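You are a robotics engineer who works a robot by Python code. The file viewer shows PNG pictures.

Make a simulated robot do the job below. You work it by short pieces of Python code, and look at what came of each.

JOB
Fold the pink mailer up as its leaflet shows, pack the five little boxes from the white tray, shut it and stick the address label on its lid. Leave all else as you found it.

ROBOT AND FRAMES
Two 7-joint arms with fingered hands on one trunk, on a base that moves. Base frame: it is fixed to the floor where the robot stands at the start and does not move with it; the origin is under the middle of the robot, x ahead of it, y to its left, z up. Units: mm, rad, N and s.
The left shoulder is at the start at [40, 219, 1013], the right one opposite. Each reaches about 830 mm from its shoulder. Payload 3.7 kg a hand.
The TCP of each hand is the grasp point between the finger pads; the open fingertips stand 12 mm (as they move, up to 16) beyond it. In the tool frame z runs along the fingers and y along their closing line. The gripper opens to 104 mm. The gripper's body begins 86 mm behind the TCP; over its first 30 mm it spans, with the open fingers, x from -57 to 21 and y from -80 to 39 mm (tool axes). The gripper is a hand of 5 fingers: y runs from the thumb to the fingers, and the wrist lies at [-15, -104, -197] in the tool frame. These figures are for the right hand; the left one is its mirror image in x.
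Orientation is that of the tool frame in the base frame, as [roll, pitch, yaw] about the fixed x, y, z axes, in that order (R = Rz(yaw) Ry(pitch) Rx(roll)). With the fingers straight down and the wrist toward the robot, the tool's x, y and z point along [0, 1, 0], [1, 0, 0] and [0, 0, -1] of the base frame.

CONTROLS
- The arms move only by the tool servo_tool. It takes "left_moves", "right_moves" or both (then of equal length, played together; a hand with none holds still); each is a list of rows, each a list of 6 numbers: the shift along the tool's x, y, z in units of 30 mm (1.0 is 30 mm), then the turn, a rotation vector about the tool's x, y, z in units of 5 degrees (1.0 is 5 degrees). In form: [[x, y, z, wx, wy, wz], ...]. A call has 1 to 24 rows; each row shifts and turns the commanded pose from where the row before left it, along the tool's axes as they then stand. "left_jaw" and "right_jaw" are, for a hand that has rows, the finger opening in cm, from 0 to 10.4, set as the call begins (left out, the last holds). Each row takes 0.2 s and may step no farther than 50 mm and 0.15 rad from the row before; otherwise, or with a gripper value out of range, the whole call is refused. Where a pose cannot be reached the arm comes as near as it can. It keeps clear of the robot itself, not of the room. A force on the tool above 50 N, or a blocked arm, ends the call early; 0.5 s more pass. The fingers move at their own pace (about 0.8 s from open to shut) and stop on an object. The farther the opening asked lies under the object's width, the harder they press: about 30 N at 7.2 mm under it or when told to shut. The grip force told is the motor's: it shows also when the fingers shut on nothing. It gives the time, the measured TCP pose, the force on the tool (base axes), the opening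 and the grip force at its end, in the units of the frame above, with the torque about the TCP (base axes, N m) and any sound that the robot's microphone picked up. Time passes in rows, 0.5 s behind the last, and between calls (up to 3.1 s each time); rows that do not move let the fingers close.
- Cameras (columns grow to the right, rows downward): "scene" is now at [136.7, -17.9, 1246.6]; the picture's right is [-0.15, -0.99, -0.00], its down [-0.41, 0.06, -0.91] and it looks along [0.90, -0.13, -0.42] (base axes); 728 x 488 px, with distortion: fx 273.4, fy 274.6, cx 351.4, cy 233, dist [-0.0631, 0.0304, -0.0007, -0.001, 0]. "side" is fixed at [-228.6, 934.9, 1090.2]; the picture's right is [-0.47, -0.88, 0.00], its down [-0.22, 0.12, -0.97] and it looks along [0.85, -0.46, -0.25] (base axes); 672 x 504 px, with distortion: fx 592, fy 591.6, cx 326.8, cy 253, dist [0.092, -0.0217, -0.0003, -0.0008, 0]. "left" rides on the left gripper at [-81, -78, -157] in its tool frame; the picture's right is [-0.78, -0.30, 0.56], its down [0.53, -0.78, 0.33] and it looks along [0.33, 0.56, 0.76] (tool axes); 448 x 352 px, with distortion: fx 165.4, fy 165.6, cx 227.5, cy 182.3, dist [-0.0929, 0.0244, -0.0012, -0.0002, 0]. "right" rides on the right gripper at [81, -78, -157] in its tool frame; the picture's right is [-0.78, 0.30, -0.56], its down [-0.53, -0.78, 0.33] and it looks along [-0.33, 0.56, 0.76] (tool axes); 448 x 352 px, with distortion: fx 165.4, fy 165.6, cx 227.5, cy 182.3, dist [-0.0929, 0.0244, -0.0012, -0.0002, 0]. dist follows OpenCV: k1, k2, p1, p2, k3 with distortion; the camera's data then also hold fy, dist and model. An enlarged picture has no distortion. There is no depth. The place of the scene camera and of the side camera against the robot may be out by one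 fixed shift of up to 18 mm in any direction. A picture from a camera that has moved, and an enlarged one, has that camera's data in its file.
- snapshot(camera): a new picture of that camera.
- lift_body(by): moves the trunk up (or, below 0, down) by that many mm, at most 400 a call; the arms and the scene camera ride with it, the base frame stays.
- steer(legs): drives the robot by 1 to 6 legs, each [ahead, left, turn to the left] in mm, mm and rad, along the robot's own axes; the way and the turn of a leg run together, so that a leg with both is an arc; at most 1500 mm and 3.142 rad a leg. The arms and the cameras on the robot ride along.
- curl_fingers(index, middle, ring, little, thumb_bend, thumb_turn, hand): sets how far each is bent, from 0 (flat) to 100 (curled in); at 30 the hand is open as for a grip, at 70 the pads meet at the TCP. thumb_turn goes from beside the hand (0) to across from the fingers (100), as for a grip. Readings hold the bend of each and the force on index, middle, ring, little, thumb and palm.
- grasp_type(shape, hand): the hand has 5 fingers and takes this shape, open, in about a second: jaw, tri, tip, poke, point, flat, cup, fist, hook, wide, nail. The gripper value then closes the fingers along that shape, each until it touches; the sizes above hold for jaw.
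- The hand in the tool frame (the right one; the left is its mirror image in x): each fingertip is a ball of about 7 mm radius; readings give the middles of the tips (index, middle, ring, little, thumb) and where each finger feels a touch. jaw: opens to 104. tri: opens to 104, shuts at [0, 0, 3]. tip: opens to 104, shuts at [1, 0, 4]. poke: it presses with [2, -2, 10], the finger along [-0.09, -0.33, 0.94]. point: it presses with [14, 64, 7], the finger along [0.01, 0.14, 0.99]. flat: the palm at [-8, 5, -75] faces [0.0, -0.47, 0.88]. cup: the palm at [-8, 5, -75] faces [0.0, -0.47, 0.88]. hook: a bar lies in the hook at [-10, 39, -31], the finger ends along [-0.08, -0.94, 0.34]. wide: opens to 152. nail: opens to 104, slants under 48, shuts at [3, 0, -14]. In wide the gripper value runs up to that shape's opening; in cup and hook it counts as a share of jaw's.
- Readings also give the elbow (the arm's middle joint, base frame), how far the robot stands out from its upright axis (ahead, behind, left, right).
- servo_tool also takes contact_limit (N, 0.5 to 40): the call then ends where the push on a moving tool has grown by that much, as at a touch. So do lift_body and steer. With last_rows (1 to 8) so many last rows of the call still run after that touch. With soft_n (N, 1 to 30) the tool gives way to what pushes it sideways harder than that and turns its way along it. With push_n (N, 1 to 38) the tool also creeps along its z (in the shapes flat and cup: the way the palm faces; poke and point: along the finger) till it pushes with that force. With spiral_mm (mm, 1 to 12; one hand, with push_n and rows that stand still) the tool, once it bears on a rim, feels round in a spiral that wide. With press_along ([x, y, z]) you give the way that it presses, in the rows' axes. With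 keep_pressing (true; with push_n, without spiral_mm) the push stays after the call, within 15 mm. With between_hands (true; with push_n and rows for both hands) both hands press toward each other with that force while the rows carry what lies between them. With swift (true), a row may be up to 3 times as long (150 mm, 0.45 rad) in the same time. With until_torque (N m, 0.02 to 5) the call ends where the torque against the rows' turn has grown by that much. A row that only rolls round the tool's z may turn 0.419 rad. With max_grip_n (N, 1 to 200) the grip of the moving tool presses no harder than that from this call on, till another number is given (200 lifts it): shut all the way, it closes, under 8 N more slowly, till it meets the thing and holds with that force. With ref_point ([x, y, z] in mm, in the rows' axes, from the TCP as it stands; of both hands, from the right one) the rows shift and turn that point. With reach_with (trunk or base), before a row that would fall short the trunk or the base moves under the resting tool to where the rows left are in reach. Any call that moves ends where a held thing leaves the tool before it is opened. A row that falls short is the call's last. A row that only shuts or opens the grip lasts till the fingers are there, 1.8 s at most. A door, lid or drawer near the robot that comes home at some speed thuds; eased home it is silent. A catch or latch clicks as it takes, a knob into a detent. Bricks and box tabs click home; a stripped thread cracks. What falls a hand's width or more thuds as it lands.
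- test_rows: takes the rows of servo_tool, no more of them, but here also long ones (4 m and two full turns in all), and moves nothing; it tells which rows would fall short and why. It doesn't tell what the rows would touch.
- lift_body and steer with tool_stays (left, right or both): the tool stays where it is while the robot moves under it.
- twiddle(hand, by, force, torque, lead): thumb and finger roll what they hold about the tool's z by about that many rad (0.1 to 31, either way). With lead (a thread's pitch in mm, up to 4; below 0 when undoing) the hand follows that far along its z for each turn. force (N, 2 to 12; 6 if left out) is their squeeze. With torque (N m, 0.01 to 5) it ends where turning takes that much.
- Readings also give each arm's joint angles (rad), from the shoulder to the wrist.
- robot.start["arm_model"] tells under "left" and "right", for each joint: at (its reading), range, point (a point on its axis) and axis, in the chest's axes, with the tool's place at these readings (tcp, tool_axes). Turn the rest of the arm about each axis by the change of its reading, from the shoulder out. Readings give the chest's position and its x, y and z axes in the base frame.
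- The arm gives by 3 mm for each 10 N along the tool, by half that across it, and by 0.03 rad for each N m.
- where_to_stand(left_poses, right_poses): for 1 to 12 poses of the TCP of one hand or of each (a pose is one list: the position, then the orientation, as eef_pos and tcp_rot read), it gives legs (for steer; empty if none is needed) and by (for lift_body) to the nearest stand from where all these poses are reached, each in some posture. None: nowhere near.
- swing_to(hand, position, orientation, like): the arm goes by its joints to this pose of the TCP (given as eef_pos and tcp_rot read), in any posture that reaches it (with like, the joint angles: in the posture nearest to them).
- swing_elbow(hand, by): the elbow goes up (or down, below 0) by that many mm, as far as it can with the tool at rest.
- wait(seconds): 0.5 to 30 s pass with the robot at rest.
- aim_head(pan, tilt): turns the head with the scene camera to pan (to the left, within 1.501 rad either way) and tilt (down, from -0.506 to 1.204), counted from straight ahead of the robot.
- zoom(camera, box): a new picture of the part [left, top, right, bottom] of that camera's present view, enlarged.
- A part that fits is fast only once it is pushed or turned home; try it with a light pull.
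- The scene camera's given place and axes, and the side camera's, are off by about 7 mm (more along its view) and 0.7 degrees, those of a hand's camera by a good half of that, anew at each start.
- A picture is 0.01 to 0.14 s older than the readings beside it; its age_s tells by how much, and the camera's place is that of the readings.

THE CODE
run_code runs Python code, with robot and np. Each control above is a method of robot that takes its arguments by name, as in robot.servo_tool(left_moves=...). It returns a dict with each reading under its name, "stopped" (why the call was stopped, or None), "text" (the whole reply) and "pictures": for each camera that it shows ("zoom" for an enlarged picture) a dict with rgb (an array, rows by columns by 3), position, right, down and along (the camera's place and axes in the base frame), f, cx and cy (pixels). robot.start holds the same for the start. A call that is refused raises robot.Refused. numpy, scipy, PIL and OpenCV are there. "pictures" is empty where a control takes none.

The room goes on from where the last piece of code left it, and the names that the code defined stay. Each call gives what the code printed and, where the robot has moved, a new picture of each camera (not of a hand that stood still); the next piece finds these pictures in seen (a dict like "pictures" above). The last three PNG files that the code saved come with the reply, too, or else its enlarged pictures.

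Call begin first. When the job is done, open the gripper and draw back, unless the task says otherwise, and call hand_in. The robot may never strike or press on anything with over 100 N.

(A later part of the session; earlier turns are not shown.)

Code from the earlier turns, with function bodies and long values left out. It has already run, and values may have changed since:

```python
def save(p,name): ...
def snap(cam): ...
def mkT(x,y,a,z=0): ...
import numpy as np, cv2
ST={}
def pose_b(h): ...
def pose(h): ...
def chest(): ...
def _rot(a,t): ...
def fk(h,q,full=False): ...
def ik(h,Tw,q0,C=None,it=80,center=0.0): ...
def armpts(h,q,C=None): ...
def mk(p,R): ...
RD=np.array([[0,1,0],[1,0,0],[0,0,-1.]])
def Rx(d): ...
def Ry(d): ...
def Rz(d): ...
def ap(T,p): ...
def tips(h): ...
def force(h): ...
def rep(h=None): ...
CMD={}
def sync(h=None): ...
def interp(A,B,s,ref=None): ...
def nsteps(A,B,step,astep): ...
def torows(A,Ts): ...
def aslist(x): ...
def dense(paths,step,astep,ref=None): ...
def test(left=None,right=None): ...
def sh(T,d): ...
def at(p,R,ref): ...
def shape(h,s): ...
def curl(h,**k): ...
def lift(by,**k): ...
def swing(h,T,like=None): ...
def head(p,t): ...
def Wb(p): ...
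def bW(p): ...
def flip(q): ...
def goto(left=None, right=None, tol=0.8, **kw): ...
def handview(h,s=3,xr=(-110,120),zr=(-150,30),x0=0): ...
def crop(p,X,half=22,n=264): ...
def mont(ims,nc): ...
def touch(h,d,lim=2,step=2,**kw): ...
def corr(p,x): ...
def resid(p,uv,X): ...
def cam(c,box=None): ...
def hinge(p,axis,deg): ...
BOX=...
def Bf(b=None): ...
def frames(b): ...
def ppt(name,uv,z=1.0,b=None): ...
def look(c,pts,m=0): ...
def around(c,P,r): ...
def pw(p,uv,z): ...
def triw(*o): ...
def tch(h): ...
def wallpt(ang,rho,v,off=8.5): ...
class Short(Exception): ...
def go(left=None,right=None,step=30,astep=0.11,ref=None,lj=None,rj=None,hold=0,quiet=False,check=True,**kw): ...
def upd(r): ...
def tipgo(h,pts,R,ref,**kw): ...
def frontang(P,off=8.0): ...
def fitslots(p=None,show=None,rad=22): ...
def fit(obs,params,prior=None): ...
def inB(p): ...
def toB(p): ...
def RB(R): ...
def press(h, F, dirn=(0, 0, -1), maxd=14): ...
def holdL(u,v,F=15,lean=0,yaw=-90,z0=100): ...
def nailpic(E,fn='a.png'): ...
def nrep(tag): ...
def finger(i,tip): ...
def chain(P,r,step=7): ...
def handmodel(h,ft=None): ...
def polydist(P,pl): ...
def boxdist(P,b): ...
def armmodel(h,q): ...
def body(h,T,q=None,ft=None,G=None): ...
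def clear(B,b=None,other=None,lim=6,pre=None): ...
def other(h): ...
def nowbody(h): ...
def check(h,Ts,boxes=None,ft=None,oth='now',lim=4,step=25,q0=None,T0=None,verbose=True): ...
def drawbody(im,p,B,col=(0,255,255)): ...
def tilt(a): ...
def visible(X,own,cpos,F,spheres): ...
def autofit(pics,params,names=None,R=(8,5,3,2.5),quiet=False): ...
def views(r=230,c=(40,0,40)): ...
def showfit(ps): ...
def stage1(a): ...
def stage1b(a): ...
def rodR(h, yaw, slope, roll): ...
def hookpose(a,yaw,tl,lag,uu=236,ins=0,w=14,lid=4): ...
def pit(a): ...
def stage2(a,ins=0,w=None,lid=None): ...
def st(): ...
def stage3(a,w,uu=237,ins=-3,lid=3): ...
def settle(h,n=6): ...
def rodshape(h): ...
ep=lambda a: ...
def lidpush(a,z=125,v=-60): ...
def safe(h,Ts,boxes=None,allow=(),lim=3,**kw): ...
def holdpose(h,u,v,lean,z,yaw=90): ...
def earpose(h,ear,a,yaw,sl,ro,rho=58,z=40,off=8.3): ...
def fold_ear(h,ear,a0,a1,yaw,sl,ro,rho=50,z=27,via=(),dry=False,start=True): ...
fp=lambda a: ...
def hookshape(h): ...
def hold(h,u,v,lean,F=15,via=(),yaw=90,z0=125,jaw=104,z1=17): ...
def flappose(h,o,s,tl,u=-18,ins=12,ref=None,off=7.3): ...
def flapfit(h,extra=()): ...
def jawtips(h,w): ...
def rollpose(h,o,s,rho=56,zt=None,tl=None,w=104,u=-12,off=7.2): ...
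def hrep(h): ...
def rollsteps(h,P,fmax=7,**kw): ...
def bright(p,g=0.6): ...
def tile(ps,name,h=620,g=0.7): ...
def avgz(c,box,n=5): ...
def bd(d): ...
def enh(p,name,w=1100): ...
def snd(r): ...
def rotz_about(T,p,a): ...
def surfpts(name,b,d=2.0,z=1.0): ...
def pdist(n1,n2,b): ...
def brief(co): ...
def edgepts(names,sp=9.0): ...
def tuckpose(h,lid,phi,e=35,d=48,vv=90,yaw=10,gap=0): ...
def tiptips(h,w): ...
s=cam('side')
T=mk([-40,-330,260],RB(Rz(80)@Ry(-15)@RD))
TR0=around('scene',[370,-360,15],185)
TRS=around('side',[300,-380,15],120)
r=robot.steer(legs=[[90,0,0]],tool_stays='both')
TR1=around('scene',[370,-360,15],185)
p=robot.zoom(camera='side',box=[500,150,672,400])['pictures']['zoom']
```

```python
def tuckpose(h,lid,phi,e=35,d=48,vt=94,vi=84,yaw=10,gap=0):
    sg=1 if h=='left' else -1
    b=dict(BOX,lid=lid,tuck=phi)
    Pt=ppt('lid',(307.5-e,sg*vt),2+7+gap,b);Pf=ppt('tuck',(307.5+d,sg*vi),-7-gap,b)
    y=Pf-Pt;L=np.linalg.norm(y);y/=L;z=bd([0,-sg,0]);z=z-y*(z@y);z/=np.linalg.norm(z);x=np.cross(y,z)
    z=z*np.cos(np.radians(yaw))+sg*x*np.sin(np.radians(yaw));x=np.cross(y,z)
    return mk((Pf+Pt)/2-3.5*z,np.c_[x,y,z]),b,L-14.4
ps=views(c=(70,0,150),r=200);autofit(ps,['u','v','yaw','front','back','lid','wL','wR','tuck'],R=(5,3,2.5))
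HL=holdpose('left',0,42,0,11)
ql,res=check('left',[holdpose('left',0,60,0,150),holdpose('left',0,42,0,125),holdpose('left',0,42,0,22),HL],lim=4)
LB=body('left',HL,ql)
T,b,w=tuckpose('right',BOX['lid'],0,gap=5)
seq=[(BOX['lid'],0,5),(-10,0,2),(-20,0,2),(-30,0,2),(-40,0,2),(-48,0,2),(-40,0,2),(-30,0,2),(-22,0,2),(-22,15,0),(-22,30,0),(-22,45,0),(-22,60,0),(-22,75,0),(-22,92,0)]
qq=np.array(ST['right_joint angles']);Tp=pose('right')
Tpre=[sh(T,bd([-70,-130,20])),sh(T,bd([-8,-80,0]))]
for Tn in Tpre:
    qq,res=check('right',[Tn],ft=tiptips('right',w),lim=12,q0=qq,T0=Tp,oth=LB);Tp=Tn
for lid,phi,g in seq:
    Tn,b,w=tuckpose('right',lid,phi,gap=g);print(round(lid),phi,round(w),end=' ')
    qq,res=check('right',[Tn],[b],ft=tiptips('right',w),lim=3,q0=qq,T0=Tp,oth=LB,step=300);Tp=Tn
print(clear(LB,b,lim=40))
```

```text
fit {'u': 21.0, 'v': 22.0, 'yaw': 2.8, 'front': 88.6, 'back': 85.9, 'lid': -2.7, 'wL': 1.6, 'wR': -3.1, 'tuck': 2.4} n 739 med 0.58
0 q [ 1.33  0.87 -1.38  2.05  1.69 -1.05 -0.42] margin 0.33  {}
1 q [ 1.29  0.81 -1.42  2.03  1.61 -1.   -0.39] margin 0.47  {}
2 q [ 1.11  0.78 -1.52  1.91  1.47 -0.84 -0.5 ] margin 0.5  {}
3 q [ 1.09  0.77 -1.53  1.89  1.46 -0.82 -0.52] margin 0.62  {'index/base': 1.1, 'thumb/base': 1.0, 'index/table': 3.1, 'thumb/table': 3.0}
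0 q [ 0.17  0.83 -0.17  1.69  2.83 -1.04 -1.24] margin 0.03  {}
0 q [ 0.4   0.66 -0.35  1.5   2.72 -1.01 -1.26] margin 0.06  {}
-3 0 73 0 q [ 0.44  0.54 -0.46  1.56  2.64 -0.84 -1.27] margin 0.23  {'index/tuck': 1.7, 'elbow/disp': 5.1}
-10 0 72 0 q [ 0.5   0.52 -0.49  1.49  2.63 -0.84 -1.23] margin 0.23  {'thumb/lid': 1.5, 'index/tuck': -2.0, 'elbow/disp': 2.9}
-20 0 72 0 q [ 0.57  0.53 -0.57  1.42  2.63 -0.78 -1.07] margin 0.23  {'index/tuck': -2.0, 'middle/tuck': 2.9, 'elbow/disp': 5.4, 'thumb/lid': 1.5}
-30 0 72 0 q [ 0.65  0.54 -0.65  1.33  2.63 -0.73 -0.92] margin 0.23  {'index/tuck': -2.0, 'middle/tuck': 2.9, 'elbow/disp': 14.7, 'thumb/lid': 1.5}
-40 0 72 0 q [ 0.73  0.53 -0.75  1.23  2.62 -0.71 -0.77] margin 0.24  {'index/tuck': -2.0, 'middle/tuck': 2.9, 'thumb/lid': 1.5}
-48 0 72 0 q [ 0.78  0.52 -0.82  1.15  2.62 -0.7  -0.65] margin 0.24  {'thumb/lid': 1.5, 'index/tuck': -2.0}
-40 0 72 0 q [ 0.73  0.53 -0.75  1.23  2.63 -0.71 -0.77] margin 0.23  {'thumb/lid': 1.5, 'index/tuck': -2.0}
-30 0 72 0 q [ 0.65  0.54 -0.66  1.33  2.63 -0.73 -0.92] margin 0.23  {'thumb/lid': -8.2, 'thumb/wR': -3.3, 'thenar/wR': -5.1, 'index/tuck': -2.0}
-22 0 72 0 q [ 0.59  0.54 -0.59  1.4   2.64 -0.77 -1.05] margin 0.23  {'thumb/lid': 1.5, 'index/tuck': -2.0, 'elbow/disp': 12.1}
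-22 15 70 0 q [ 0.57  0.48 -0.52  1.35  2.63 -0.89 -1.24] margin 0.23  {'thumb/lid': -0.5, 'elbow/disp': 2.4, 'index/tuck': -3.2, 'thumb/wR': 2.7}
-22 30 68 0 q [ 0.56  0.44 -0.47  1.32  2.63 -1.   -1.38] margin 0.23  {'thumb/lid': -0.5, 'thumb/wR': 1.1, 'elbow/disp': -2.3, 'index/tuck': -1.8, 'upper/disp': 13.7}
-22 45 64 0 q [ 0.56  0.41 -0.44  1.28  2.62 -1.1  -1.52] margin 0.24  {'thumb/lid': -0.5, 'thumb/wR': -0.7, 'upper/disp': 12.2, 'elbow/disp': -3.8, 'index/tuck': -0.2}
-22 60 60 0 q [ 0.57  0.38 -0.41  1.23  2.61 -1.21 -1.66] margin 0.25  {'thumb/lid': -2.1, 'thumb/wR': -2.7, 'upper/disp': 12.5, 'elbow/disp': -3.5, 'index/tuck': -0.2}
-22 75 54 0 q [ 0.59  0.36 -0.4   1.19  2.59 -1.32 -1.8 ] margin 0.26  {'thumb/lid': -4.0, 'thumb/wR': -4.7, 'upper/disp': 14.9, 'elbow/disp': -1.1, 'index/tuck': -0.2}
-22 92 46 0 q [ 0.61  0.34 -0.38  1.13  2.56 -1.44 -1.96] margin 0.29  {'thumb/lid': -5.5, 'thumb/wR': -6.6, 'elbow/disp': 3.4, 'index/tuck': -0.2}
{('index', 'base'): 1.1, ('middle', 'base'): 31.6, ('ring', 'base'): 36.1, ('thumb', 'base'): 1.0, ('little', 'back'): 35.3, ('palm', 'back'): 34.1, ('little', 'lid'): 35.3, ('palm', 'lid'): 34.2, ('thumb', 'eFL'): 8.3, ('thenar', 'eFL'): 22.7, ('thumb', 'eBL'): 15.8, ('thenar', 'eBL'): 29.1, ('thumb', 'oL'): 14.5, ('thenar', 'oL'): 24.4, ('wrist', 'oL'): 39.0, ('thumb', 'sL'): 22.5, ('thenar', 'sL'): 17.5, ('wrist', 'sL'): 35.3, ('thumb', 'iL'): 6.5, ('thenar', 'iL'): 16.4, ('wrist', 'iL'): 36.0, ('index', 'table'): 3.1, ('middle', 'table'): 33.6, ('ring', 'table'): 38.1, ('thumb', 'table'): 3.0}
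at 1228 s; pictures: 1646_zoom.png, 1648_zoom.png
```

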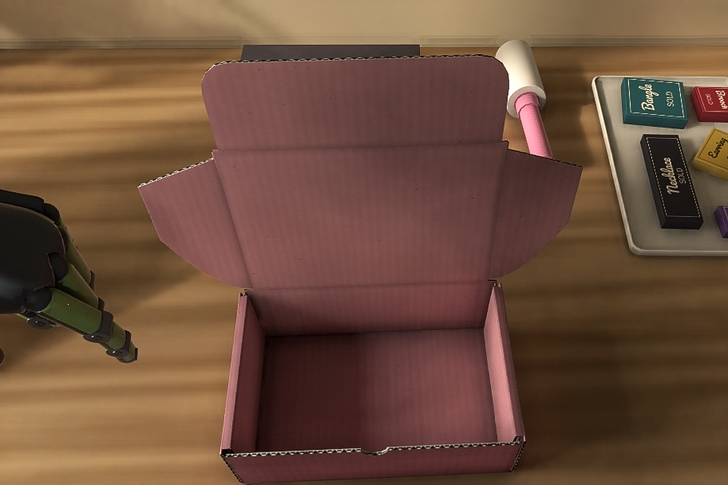

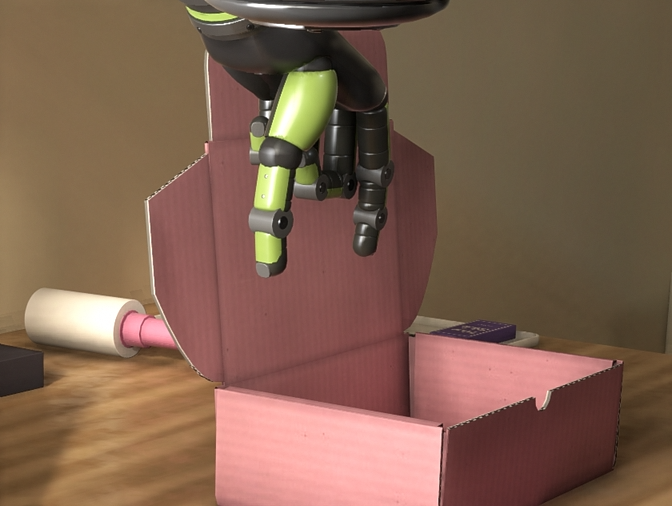

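```python
r=robot.lift_body(by=90,tool_stays='both');upd(r);sync('left');sync('right');print(r['stopped'],bW(np.array(ST['chest position'])).round(0))
ql,res=check('left',[holdpose('left',0,60,0,150),holdpose('left',0,42,0,125),holdpose('left',0,42,0,22),HL],lim=4)
LB=body('left',HL,ql)
seq=[(BOX['lid'],0,5),(-20,0,2),(-35,0,2),(-48,0,2),(-35,0,2),(-22,0,2),(-22,30,0),(-22,60,0),(-22,92,0)]
for kw in [dict(vt=94,vi=84,yaw=8),dict(vt=100,vi=76,yaw=4),dict(vt=102,vi=66,yaw=0)]:
    print(kw)
    T,b,w=tuckpose('right',BOX['lid'],0,gap=5,**kw)
    qq=np.array(ST['right_joint angles']);Tp=pose('right')
    for Tn in [sh(T,bd([-70,-130,60])),sh(T,-80*T[:3,2])]:
        qq,res=check('right',[Tn],ft=tiptips('right',w),lim=12,q0=qq,T0=Tp,oth=LB);Tp=Tn
    for lid,phi,g in seq:
        Tn,b,w=tuckpose('right',lid,phi,gap=g,**kw)
        qq,res=check('right',[Tn],[b],ft=tiptips('right',w),lim=3,q0=qq,T0=Tp,oth=LB,verbose=False);Tp=Tn
        Bd=body('right',Tn,qq,tiptips('right',w));c=clear(Bd,b,lim=60)
        print(round(lid),phi,round(w),np.round(qq,2),{'/'.join(k):v for k,v in c.items() if v<3 or k[1] in('disp','tray')})
```

```text
None [-357.   -3.  465.]
0 q [ 1.18  0.85 -1.49  1.99  1.55 -0.89 -0.5 ] margin 0.37  {}
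1 q [ 1.15  0.79 -1.52  1.94  1.48 -0.85 -0.48] margin 0.55  {}
2 q [ 0.98  0.71 -1.59  1.73  1.43 -0.69 -0.64] margin 0.61  {}
3 q [ 0.96  0.7  -1.6   1.7   1.43 -0.67 -0.67] margin 0.82  {'index/base': 1.1, 'thumb/base': 1.0, 'index/table': 3.1, 'thumb/table': 3.0}
{'vt': 94, 'vi': 84, 'yaw': 8}
0 q [ 0.17  0.77 -0.23  1.55  2.83 -1.16 -1.33] margin 0.03  {}
0 q [ 0.39  0.56 -0.39  1.25  2.72 -1.21 -1.4 ] margin 0.06  {}
-3 0 73 [ 0.4   0.43 -0.47  1.28  2.65 -1.09 -1.46] {'index/tuck': 2.4}
-20 0 72 [ 0.53  0.41 -0.54  1.11  2.65 -1.02 -1.27] {'thumb/lid': 1.5, 'index/tuck': -1.3}
-35 0 72 [ 0.63  0.38 -0.64  0.95  2.64 -0.96 -1.06] {'thumb/lid': 1.5, 'index/tuck': -1.3}
-48 0 72 [ 0.72  0.34 -0.72  0.77  2.63 -0.95 -0.88] {'thumb/lid': 1.5, 'index/tuck': -1.3}
-35 0 72 [ 0.63  0.38 -0.64  0.95  2.64 -0.96 -1.06] {'thumb/lid': 1.5, 'index/tuck': -1.3}
-22 0 72 [ 0.54  0.41 -0.56  1.1   2.65 -1.01 -1.24] {'thumb/lid': 1.5, 'index/tuck': -1.3}
-22 30 68 [ 0.56  0.34 -0.49  0.98  2.64 -1.25 -1.57] {'thumb/lid': -0.5, 'index/tuck': -1.1, 'thumb/wR': 0.4}
-22 60 60 [ 0.6   0.29 -0.46  0.87  2.61 -1.47 -1.85] {'thumb/lid': -2.6, 'index/tuck': -0.2, 'thumb/wR': -3.3}
-22 92 46 [ 0.67  0.26 -0.45  0.73  2.54 -1.69 -2.18] {'thumb/lid': -5.7, 'index/tuck': -0.2, 'thumb/wR': -7.1}
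{'vt': 100, 'vi': 76, 'yaw': 4}
0 q [ 0.34  0.87 -0.4   1.49  2.83 -1.24 -1.29] margin 0.03  {}
0 q [ 0.57  0.61 -0.55  1.16  2.7  -1.28 -1.33] margin 0.07  {}
-3 0 76 [ 0.54  0.5  -0.61  1.22  2.64 -1.14 -1.39] {}
-20 0 74 [ 0.68  0.43 -0.68  0.98  2.65 -1.16 -1.21] {'thumb/lid': 1.5, 'index/tuck': 0.3, 'thenar/wR': 2.0}
-35 0 74 [ 0.8   0.34 -0.76  0.7   2.65 -1.19 -1.03] {'thumb/lid': 1.5, 'index/tuck': 0.3, 'thenar/wR': 2.0}
-48 0 74 [ 0.99  0.14 -0.82  0.13  2.64 -1.38 -0.96] {'thumb/lid': 1.5, 'index/tuck': 0.3, 'thenar/wR': 2.0}
-35 0 74 [ 0.8   0.34 -0.77  0.7   2.65 -1.19 -1.03] {'thumb/lid': 1.5, 'index/tuck': 0.3, 'thenar/wR': 2.0}
-22 0 74 [ 0.7   0.42 -0.71  0.95  2.66 -1.15 -1.19] {'thumb/lid': 1.5, 'index/tuck': 0.3, 'thenar/wR': 2.0}
-22 30 71 [ 0.69  0.39 -0.64  0.92  2.63 -1.3  -1.5 ] {'thumb/lid': -0.5, 'index/tuck': -0.2, 'middle/tuck': 2.8, 'thumb/wR': -0.0}
-22 60 63 [ 0.69  0.38 -0.61  0.92  2.58 -1.41 -1.77] {'thumb/lid': -0.9, 'index/tuck': -0.2, 'middle/tuck': 1.6, 'thumb/wR': -2.3}
-22 92 49 [ 0.67  0.4  -0.59  0.97  2.5  -1.47 -2.07] {'thumb/lid': -1.9, 'index/tuck': -0.2, 'middle/tuck': 2.7, 'thumb/wR': -4.2}
{'vt': 102, 'vi': 66, 'yaw': 0}
0 q [ 0.51  0.91 -0.58  1.44  2.83 -1.3  -1.25] margin 0.03  {}
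0 q [ 0.74  0.61 -0.71  1.05  2.7  -1.36 -1.28] margin 0.06  {}
-3 0 80 [ 0.67  0.52 -0.75  1.15  2.65 -1.2  -1.34] {'thumb/wR': 0.4}
-20 0 78 [ 0.82  0.4  -0.82  0.82  2.66 -1.29 -1.18] {'thumb/lid': 1.5, 'index/tuck': 1.8, 'thumb/wR': -1.2}
-35 0 78 [ 1.01  0.18 -0.88  0.23  2.66 -1.5  -1.07] {'thumb/lid': 1.5, 'index/tuck': 1.8, 'thumb/wR': -1.2}
-48 0 78 [ 0.95  0.22 -0.9   0.36  2.65 -1.37 -0.84] {'thumb/lid': 1.5, 'index/tuck': 1.8, 'thumb/wR': -1.2}
-35 0 78 [ 1.    0.18 -0.86  0.23  2.65 -1.5  -1.07] {'thumb/lid': 1.5, 'index/tuck': 1.8, 'thumb/wR': -1.2}
-22 0 78 [ 0.83  0.38 -0.82  0.78  2.65 -1.3  -1.15] {'thumb/lid': 1.5, 'index/tuck': 1.8, 'thumb/wR': -1.2}
-22 30 75 [ 0.81  0.39 -0.77  0.84  2.61 -1.36 -1.45] {'thumb/lid': -0.5, 'index/tuck': -0.2, 'middle/tuck': 1.2, 'thumb/wR': -0.9}
-22 60 67 [ 0.78  0.43 -0.74  0.94  2.56 -1.39 -1.7 ] {'thumb/lid': -0.6, 'index/tuck': -0.3, 'middle/tuck': -0.5, 'thumb/wR': -1.7}
-22 92 55 [ 0.73  0.48 -0.71  1.1   2.45 -1.35 -1.96] {'thumb/lid': -0.7, 'index/tuck': -0.3, 'middle/tuck': 0.6, 'thumb/wR': -2.1}
at 1230 s; pictures: scene, side
```

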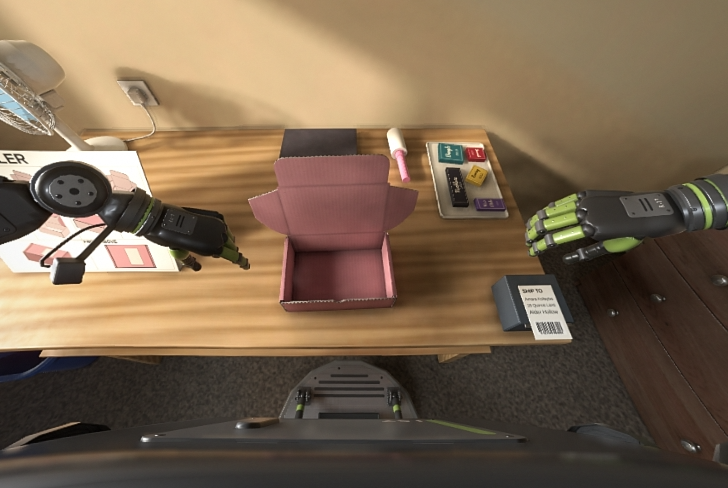

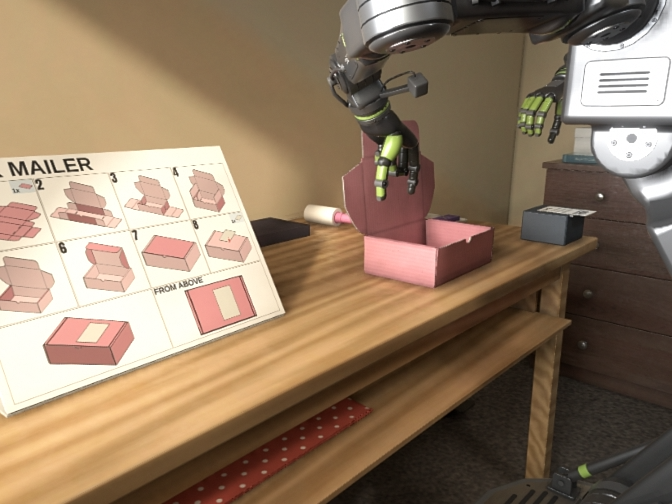

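```python
hold('left',0,42,0,F=17,via=[holdpose('left',0,60,0,150)],jaw=76,z1=22)
TK=dict(vt=97,vi=82,yaw=6)
shape('right','tip');sync('right');go(right=CMD['right'],rj=76,hold=4,quiet=True);settle('right');print(ST['right_fingertips'])
ps=views(c=(70,0,150),r=200);autofit(ps,['u','v','yaw','back','lid','wR','tuck'],R=(5,3,2.5))
T,b,w=tuckpose('right',BOX['lid'],0,gap=6,**TK);print(w)
Ts=[mk(inB([60,-230,270]),RB(Rz(90)@Ry(-55)@RD)),sh(T,-70*T[:3,2]),T]
q,res=check('right',Ts,lim=10)
safe('right',Ts[:2])
goto(right=Ts[:2],step=20)
ps=views(c=(90,-100,210),r=130);showfit(ps);hrep('right');print(ST['right_joint angles'],bW(np.array(ST['right_elbow'])).round(0))
```

```text
press left 9.2 mm [-1.   0.9 17.3] [6.3, 0.0, 0.1, 0.1, 9.8, 0.1] 77.8
[[0.7, 44.6, 3.9], [-9.4, -4.6, -46.4], [-25.7, -6.6, -55.5], [-35.4, -8.4, -62.0], [0.4, -46.0, 2.9]]
fit {'u': 20.9, 'v': 21.8, 'yaw': 2.7, 'back': 85.9, 'lid': -2.6, 'wR': -3.8, 'tuck': 1.6} n 642 med 0.6
74.4706925819755
0 q [ 0.82  0.96 -0.95  1.29  2.82 -1.4  -1.71] margin 0.04  {}
1 q [ 0.5   0.62 -0.59  1.21  2.83 -1.2  -1.44] margin 0.03  {}
2 q [ 0.49  0.51 -0.64  1.25  2.78 -1.08 -1.49] margin 0.05  {'thumb/lid': 6.4, 'index/tuck': 5.6, 'thumb/wR': 8.0, 'middle/lid': 8.4, 'middle/tuck': 9.4, 'thenar/wR': 4.6}
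   tips [[120.0, -148.4, 287.9], [107.5, -207.0, 249.7], [82.4, -164.7, 207.1]] ff [0.1, 0.0, 0.0, 0.0, 0.1, 0.0] w 76.3 F [-0.2  0.2  0.2]
[0.403, 0.449, -0.246, 1.225, 2.487, -1.292, -1.25] [-187. -355.  211.]
at 1254 s; pictures: scene, right, left, side, a.png, b.png
```

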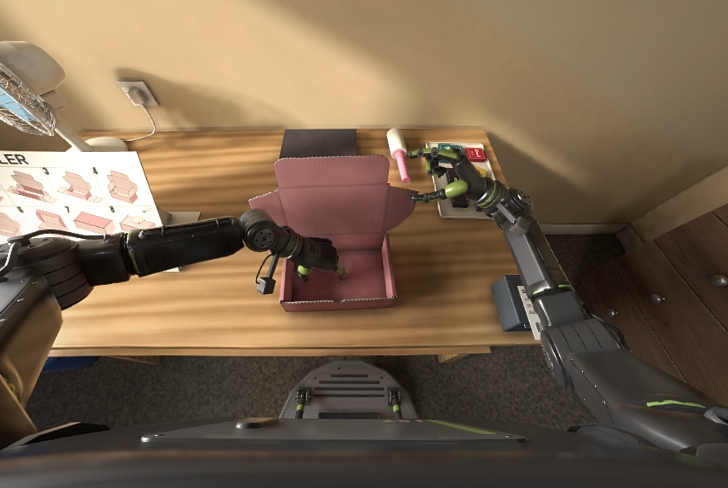

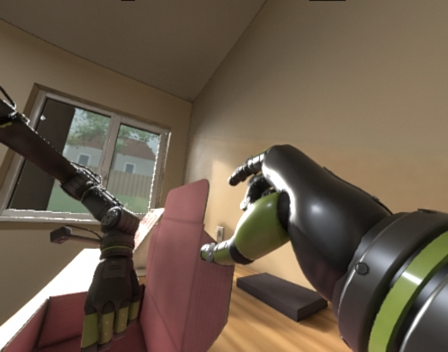

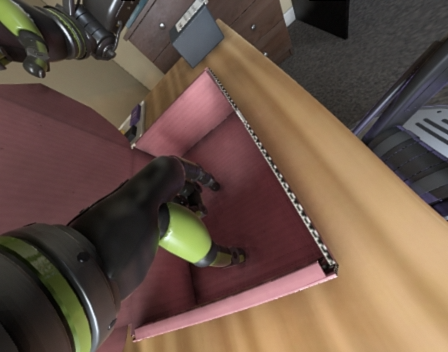

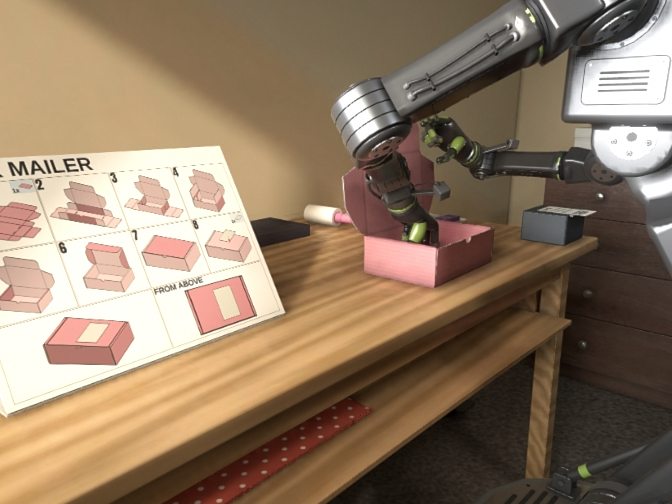

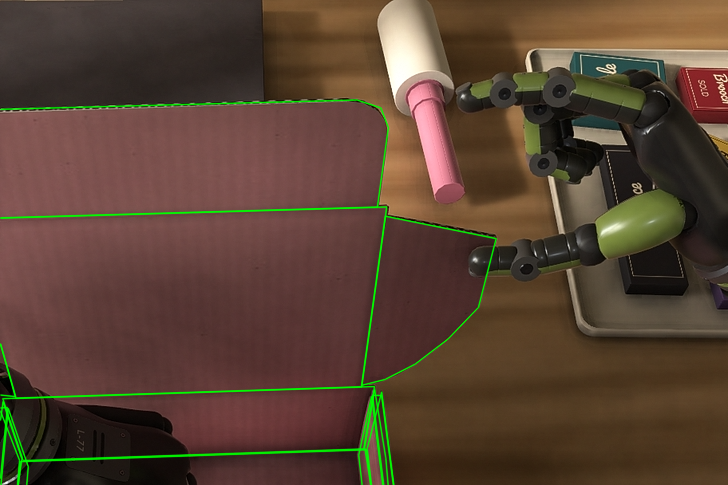

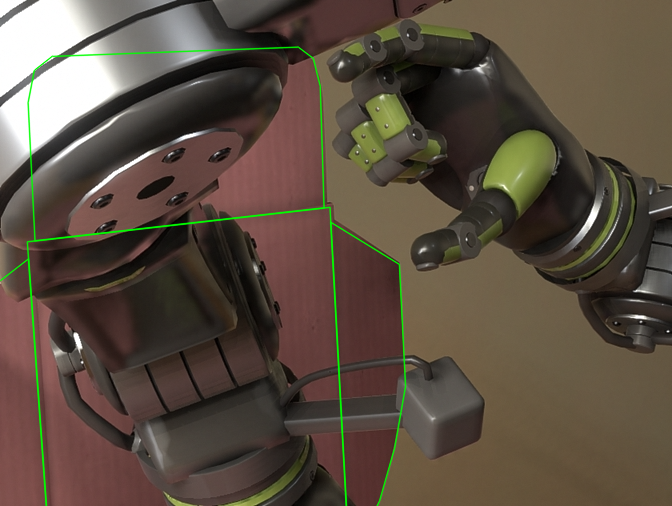

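```python
def elb(h): return bW(np.array(ST[h+'_elbow'])).round(0)
r=go(right=T,step=6,quiet=True);hrep('right');print(elb('right'))
for lid in (-10,-20,-30,-40,-48):
    Tn,b,w=tuckpose('right',lid,0,gap=3,**TK)
    r=go(right=Tn,step=6,astep=0.04,quiet=True);BOX.update(b);print(lid,r['stopped'],ST['right_finger forces'],force('right').round(1),force('left').round(1),elb('right'),snd(r))
    if r['stopped'] or elb('right')[2]<165 or max(ST['right_finger forces'])>7: break
ps=views(c=(110,0,130),r=220);autofit(ps,['u','v','yaw','back','lid','wR','wL','tuck'],R=(10,7,5,3,2.5));showfit(ps)
```

```text
tips [[122.6, -81.2, 275.0], [109.5, -139.7, 236.8], [84.8, -97.0, 194.2]] ff [0.1, 0.0, 0.0, 0.0, 0.0, 0.0] w 76.3 F [ 0.   0.7 -0.4]
[-190. -322.  195.]
-10 None [0.0, 0.0, 0.0, 0.0, 1.0, 0.0] [-1.  -0.3  0.9] [-1.7  0.3 17.1] [-170. -316.  199.] []
-20 None [0.0, 0.0, 0.0, 0.0, 2.1, 0.0] [-2.7  0.2  1.8] [-2.6  0.5 17. ] [-153. -317.  213.] []
-30 None [0.0, 0.0, 0.0, 0.1, 2.6, 0.0] [-1.8  0.2  1.1] [-1.2 -0.1 17.9] [-135. -309.  226.] []
-40 None [0.0, 0.1, 0.1, 0.0, 2.4, 0.0] [-1.9  0.6  2.3] [-0.4 -0.7 17.4] [-115. -302.  235.] []
-48 None [0.0, 0.1, 0.0, 0.0, 2.1, 0.0] [-0.1  0.7  1.5] [-0.2 -0.7 17.4] [-100. -293.  248.] []
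fit {'u': 20.6, 'v': 21.9, 'yaw': 2.9, 'back': 84.5, 'lid': -42.9, 'wR': -4.1, 'wL': -0.9, 'tuck': -2.3} n 666 med 0.58
at 1264 s; pictures: scene, right, side, a.png, b.png
```

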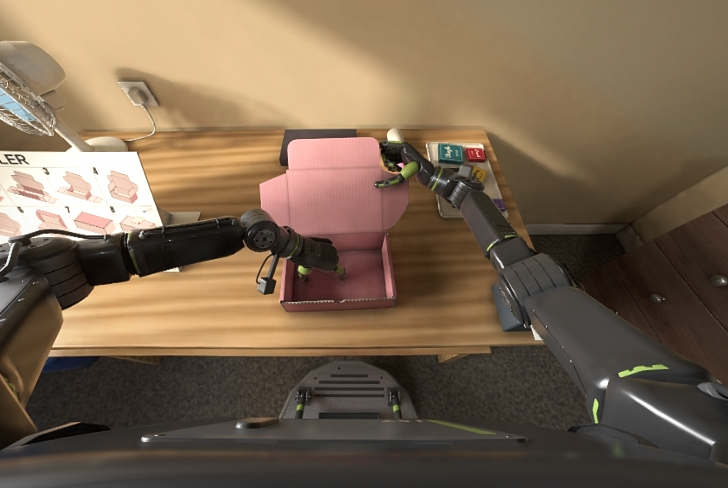

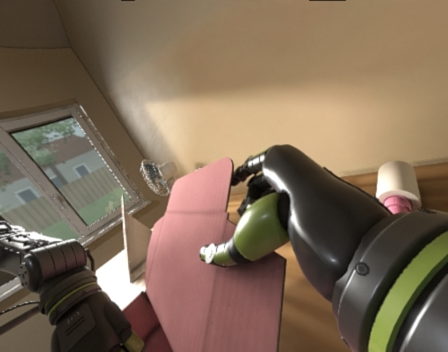

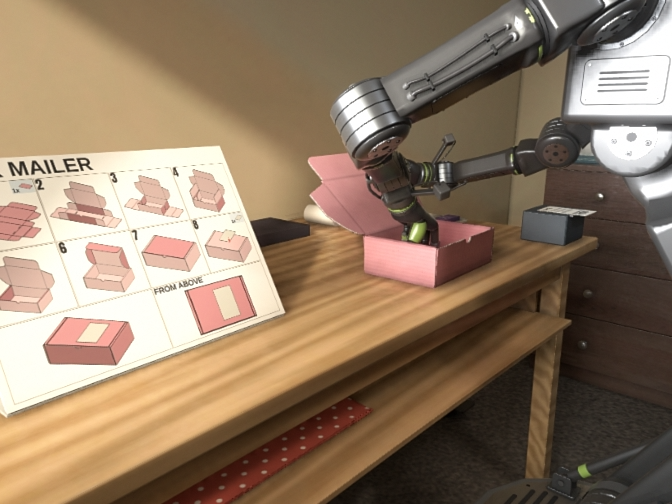

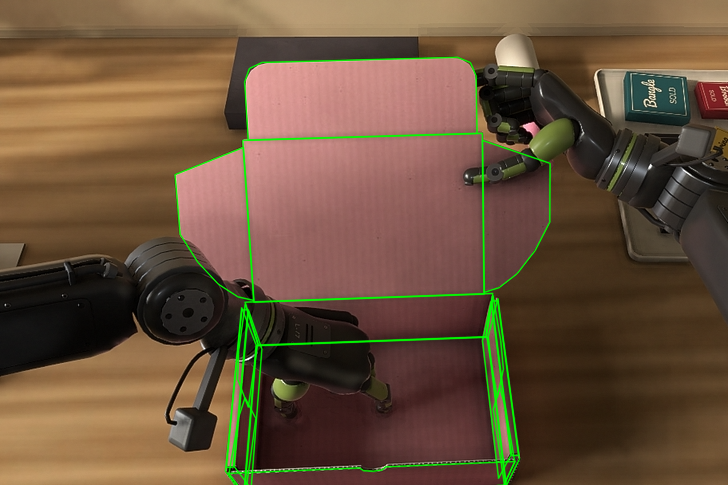

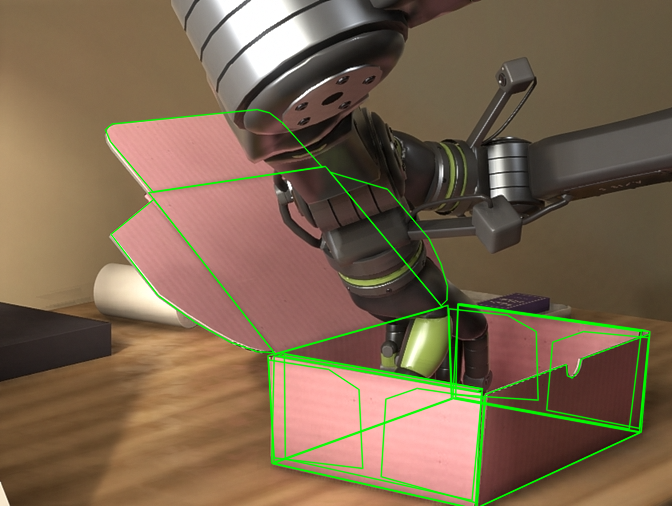

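```python
for lid in (-38,-28,-23):
    Tn,b,w=tuckpose('right',lid,0,gap=1.5,**TK)
    r=go(right=Tn,step=6,astep=0.04,quiet=True);BOX.update(b);print(lid,r['stopped'],ST['right_finger forces'],elb('right'))
cur=76
for phi in (12,25,38,50):
    Tn,b,w=tuckpose('right',-23,phi,**TK);a={}
    if cur-w>=3.05: a['rj']=w;cur=w
    r=go(right=Tn,step=4,astep=0.03,hold=1,quiet=True,**a);BOX.update(b);print(phi,round(w),r['stopped'],ST['right_finger forces'],ST['right_width'],force('right').round(1),elb('right'),snd(r))
    if r['stopped'] or elb('right')[2]<165 or max(ST['right_finger forces'])>12: break
ps=views(c=(110,-20,190),r=170);autofit(ps,['lid','wR','tuck'],R=(14,10,7,5,3,2.5));showfit(ps);print(ST['right_fingertips'])
```

```text
-38 None [0.0, 0.1, 0.1, 0.0, 1.1, 0.0] [-112. -296.  240.]
-28 None [0.4, 0.0, 0.1, 0.0, 0.9, 0.0] [-130. -307.  226.]
-23 None [0.3, 0.1, 0.0, 0.0, 0.5, 0.0] [-139. -312.  219.]
12 71 None [2.0, 0.0, 0.0, 0.0, 3.6, 0.0] 65.5 [-0.3 -0.5  2.7] [-133. -303.  219.] []
25 69 None [3.8, 0.0, 0.0, 0.1, 6.9, 0.0] 67.0 [-2.2  0.3  3.3] [-134. -295.  223.] []
38 67 None [5.8, 0.0, 0.0, 0.0, 11.4, 0.0] 66.1 [-2.7  0.2  4.9] [-131. -290.  223.] []
50 64 None [4.4, 0.0, 0.1, 0.1, 8.3, 0.1] 52.3 [-1.2 -0.4  5. ] [-128. -290.  222.] []
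fit {'lid': -17.3, 'wR': -5.8, 'tuck': 32.0} n 364 med 0.53
[[-0.4, 35.8, 3.1], [-10.1, -4.1, -50.3], [-25.0, -6.4, -58.1], [-35.4, -7.4, -63.3], [7.4, -31.2, 2.7]]
at 1275 s; pictures: scene, right, side, a.png, b.png
```

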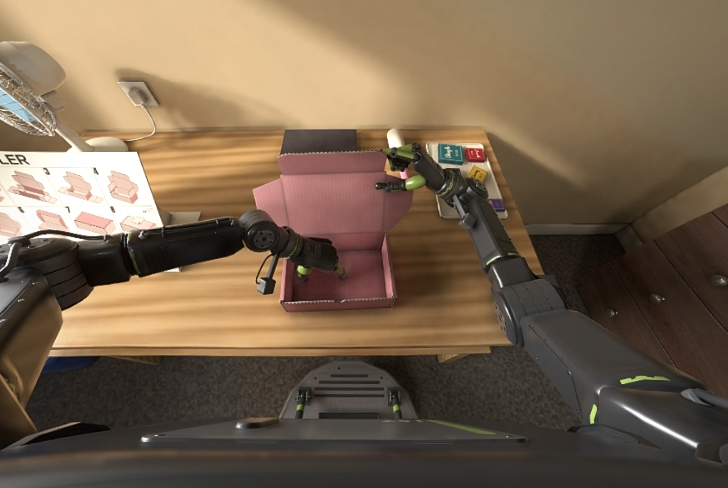

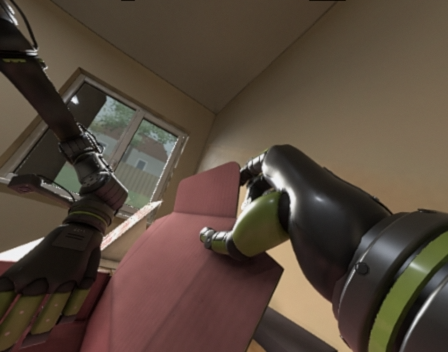

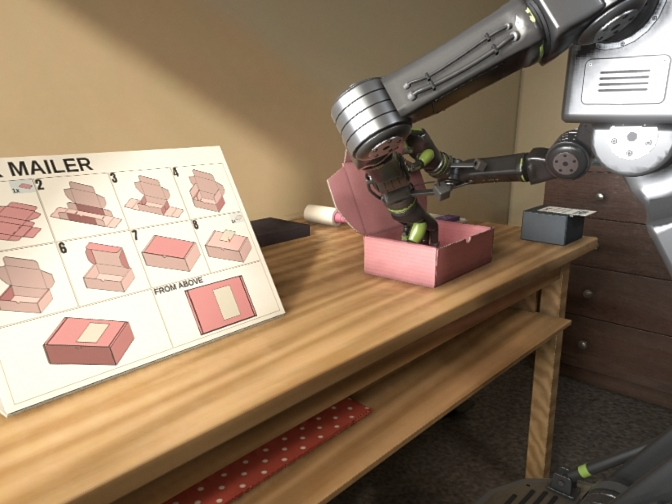

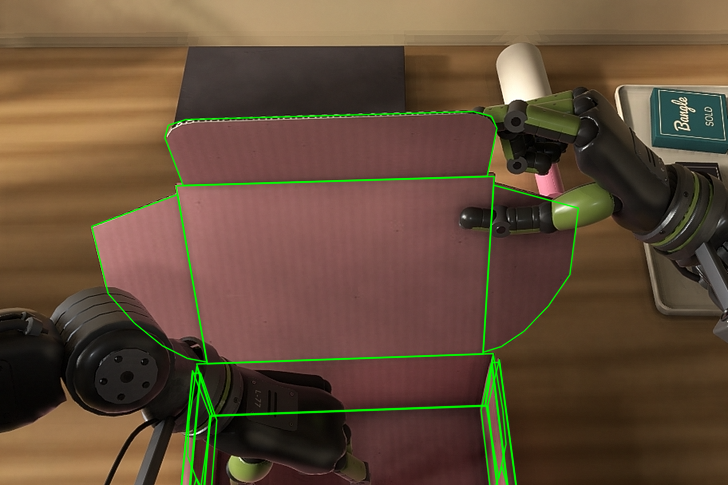

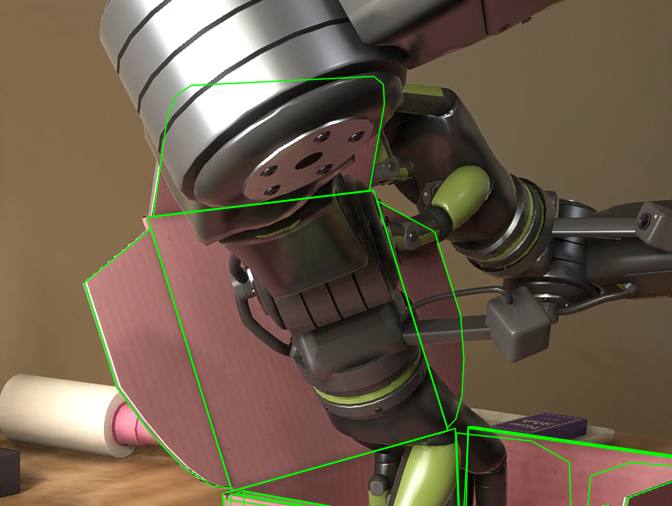

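```python
from scipy.optimize import brentq
def tuckstate(h):
    t=tips(h);b=dict(BOX)
    # lid angle from thumb, tuck angle from index (ball offset 6.3)
    def loc(n,P_,b): return ap(np.linalg.inv(frames(b)[n]),P_)
    a=brentq(lambda a:loc('lid',t[4],dict(b,lid=a))[2]-8.3,-70,60);b['lid']=a
    ph=brentq(lambda x:loc('tuck',t[0],dict(b,tuck=x))[2]+6.3,-20,135);b['tuck']=ph
    return a,ph,307.5-loc('lid',t[4],b)[0],loc('tuck',t[0],b)[0]-307.5,loc('lid',t[4],b)[1],loc('tuck',t[0],b)[1]
print(np.round(tuckstate('right'),1))
def tuckstep(h,lid,phi,e,vt=97,vi=82,yaw=6):
    sg=1 if h=='left' else -1;ft=np.array(ST[h+'_fingertips']);a,c=ft[4],ft[0];L=np.linalg.norm(c-a)
    b=dict(BOX,lid=lid,tuck=phi);Pt=ppt('lid',(307.5-e,sg*vt),8.3,b)
    f=lambda d:np.linalg.norm(ppt('tuck',(307.5+d,sg*vi),-6.3,b)-Pt)-L
    d=brentq(f,12,120);Pf=ppt('tuck',(307.5+d,sg*vi),-6.3,b)
    def fr(y,z):
        y=y/np.linalg.norm(y);z=z-y*(z@y);z/=np.linalg.norm(z);return np.c_[np.cross(y,z),y,z]
    A=fr(c-a,np.array([0,0,1.]));Bm=fr(Pf-Pt,bd([0,-sg,0]));Bm=Bm@Ry(sg*yaw)
    R=Bm@A.T;return mk(Pt-R@a,R),b,d
for phi in (45,58,70,80):
    Tn,b,d=tuckstep('right',-21,phi,27);print(phi,round(d,1),np.degrees(np.arccos((np.trace(Tn[:3,:3].T@pose('right')[:3,:3])-1)/2)).round(1),toB(Tn[:3,3]-pose('right')[:3,3]+inB([0,0,0])).round(1))
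```

```text
[-17.5  29.2  27.2  39.9 -96.  -83.6]
45 42.9 7.6 [ 3.3  0.4 -1.4]
58 47.0 17.6 [-2.3  0.4 -0.3]
70 51.8 28.2 [-8.2  0.4 -0.2]
80 56.6 38.0 [-13.6   0.4  -1.1]
at 1275 s; pictures: none, as the robot has not moved
```

```python
for phi,e in ((43,27),(55,28),(66,30),(76,32),(85,34),(92,36)):
    Tn,b,d=tuckstep('right',-21,phi,e)
    if d>60: print('d',d);break
    r=go(right=Tn,step=3,astep=0.03,hold=1,quiet=True);s_=tuckstate('right');BOX.update(lid=s_[0],tuck=s_[1])
    print(phi,r['stopped'],np.round(s_,0),ST['right_finger forces'],ST['right_width'],force('right').round(1),elb('right'),snd(r))
    if r['stopped'] or elb('right')[2]<165 or max(ST['right_finger forces'])>15: break
ps=views(c=(110,-20,190),r=170);autofit(ps,['lid','wR','tuck'],R=(14,10,7,5,3,2.5));showfit(ps);print(ST['right_fingertips'])
```

```text
43 None [-20.  36.  29.  44. -96. -81.] [4.9, 0.0, 0.1, 0.0, 8.5, 0.0] 58.9 [-3.   0.6  3.2] [-111. -287.  236.] []
55 None [-22.  59.  28.  50. -98. -82.] [3.5, 0.1, 0.0, 0.1, 6.1, 0.0] 58.7 [-3.5 -0.2  2.5] [-103. -284.  246.] []
66 None [-21.  63.  27.  54. -98. -82.] [4.0, 0.1, 0.0, 0.0, 6.6, 0.1] 56.5 [-1.8  1.   5.7] [-106. -284.  240.] []
76 None [-21.  75.  27.  57. -99. -83.] [3.6, 0.0, 0.0, 0.0, 5.7, 0.0] 55.8 [0.1 0.7 5.8] [-102. -281.  240.] []
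85 None [-21.  86.  32.  56. -99. -85.] [3.5, 0.0, 0.0, 0.0, 1.3, 0.0] 53.1 [-0.   0.2  3.8] [-105. -284.  238.] []
92 None [-22.  91.  34.  56. -98. -83.] [3.4, 0.1, 0.1, 0.0, 1.3, 0.0] 52.2 [1.3 1.2 3.8] [-107. -284.  236.] []
fit {'lid': -23.8, 'wR': -4.6, 'tuck': 94.2} n 351 med 0.53
[[-1.3, 33.8, 3.3], [-8.8, -4.6, -48.0], [-25.0, -5.9, -56.9], [-37.1, -7.9, -63.5], [0.2, -32.1, 3.2]]
at 1283 s; pictures: scene, right, side, a.png, b.png
```

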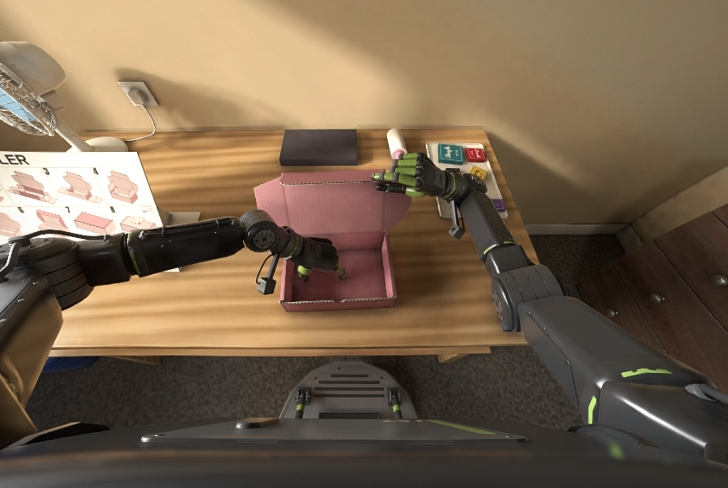

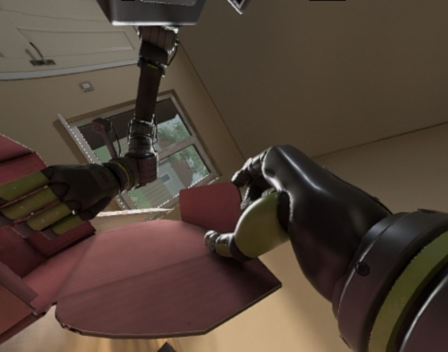

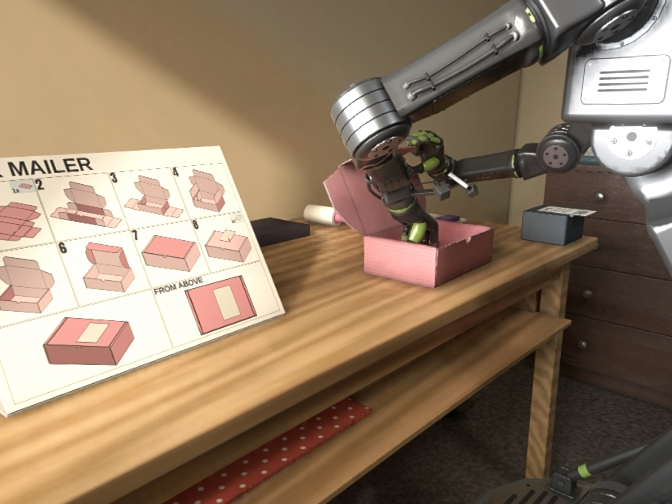

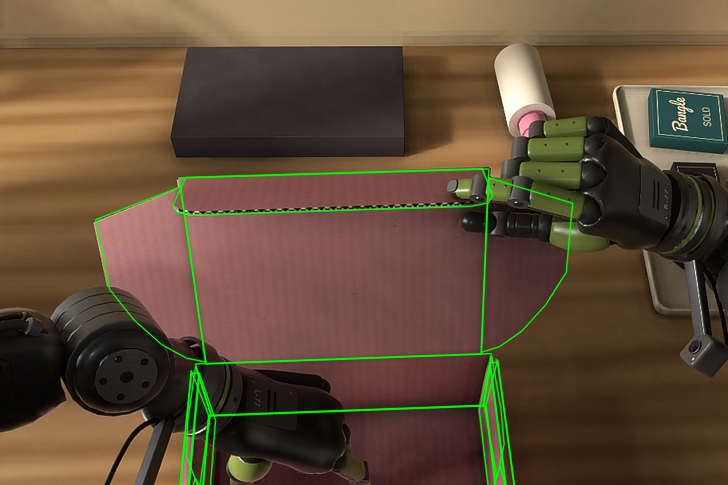

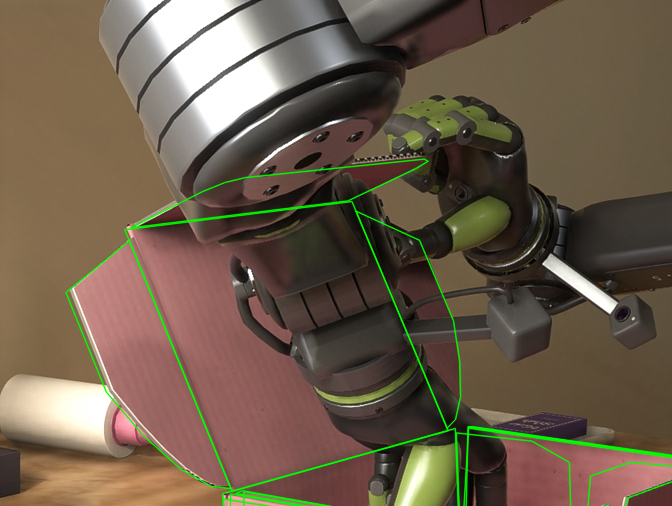

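```python
for phi,e in ((75,32),(55,28)):
    Tn,b,d=tuckstep('right',-19,phi,e)
    r=go(right=Tn,step=4,astep=0.04,quiet=True);print(ST['right_finger forces'])
r=go(right=CMD['right'],rj=70,hold=3,quiet=True);print(ST['right_finger forces'])
BOX.update(lid=-21,tuck=66)
T=CMD['right'];Ts=[sh(T,bd([-6,-50,3])),sh(T,bd([-12,-110,15]))]
q,res=check('right',Ts,lim=6)
r=go(right=Ts,step=8,quiet=True);print(r['stopped'],elb('right'))
ps=views(c=(110,-20,170),r=200);autofit(ps,['lid','wR','tuck','wL','back'],R=(10,7,5,3,2.5));showfit(ps)
```

```text
[2.2, 0.0, 0.0, 0.0, 4.0, 0.0]
[0.3, 0.1, 0.0, 0.0, 0.0, 0.0]
[0.3, 0.1, 0.1, 0.0, 0.0, 0.0]
0 q [ 0.64  0.29 -0.24  0.78  2.4  -1.7  -1.83] margin 0.31  {'thumb/lid': 1.4, 'index/tuck': 2.3, 'thumb/wR': -0.7}
1 q [ 0.68  0.38 -0.2   0.72  2.44 -1.8  -1.79] margin 0.2  {}
None [-122. -337.  248.]
fit {'lid': -22.4, 'wR': -5.8, 'tuck': 72.7, 'wL': -1.4, 'back': 84.5} n 526 med 0.55
at 1291 s; pictures: scene, right, side, a.png, b.png
```

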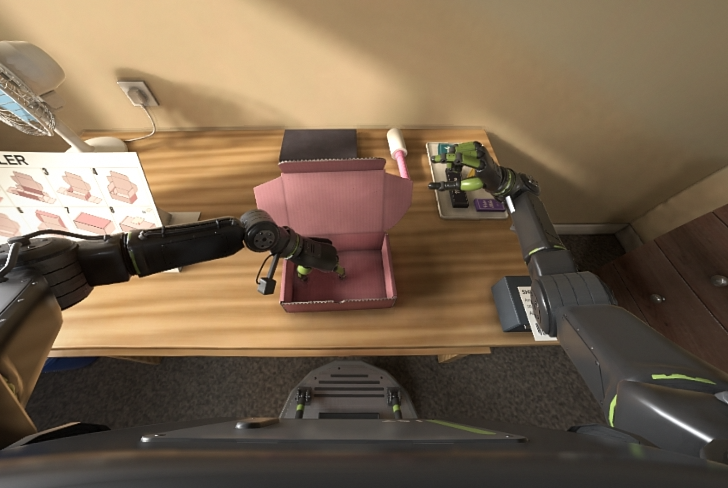

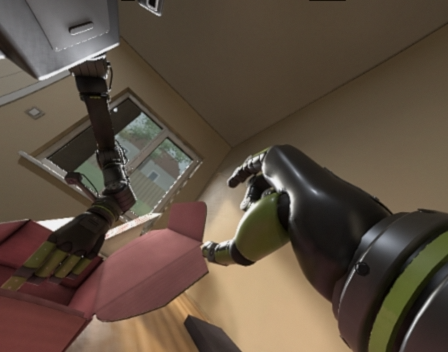

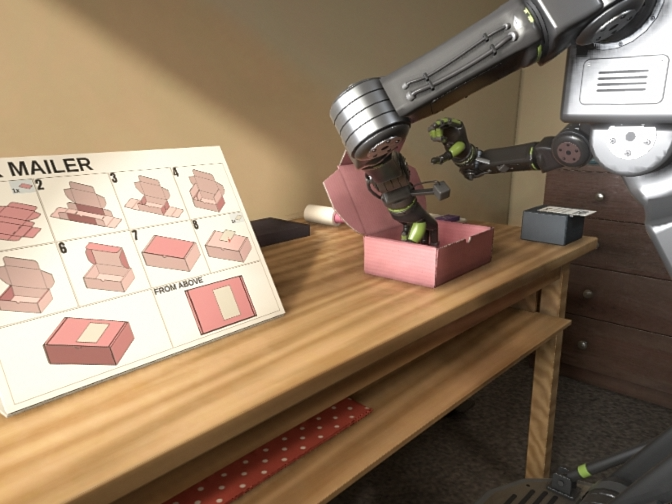

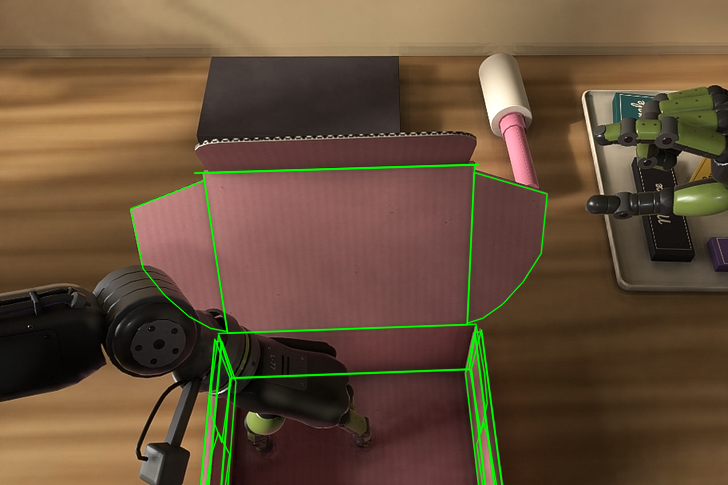

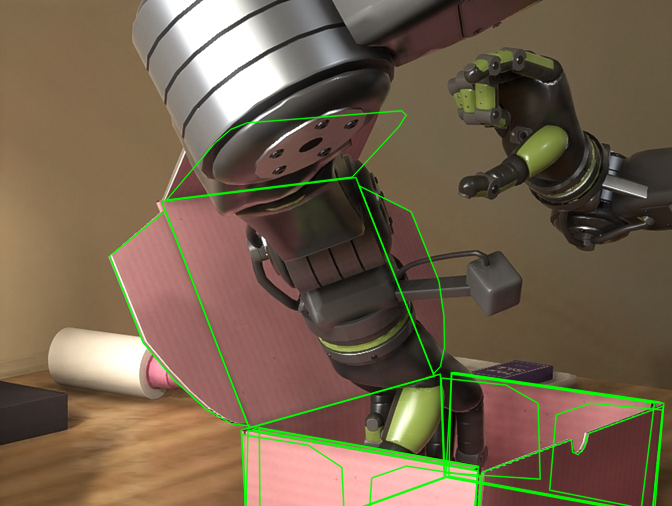

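```python
BOX.update(tuck=48)
autofit(ps,['lid','tuck'],R=(8,5,3,2.5));showfit(ps)
```

```text
fit {'lid': -22.4, 'tuck': 52.9} n 535 med 0.56
at 1291 s; pictures: a.png, b.png
```

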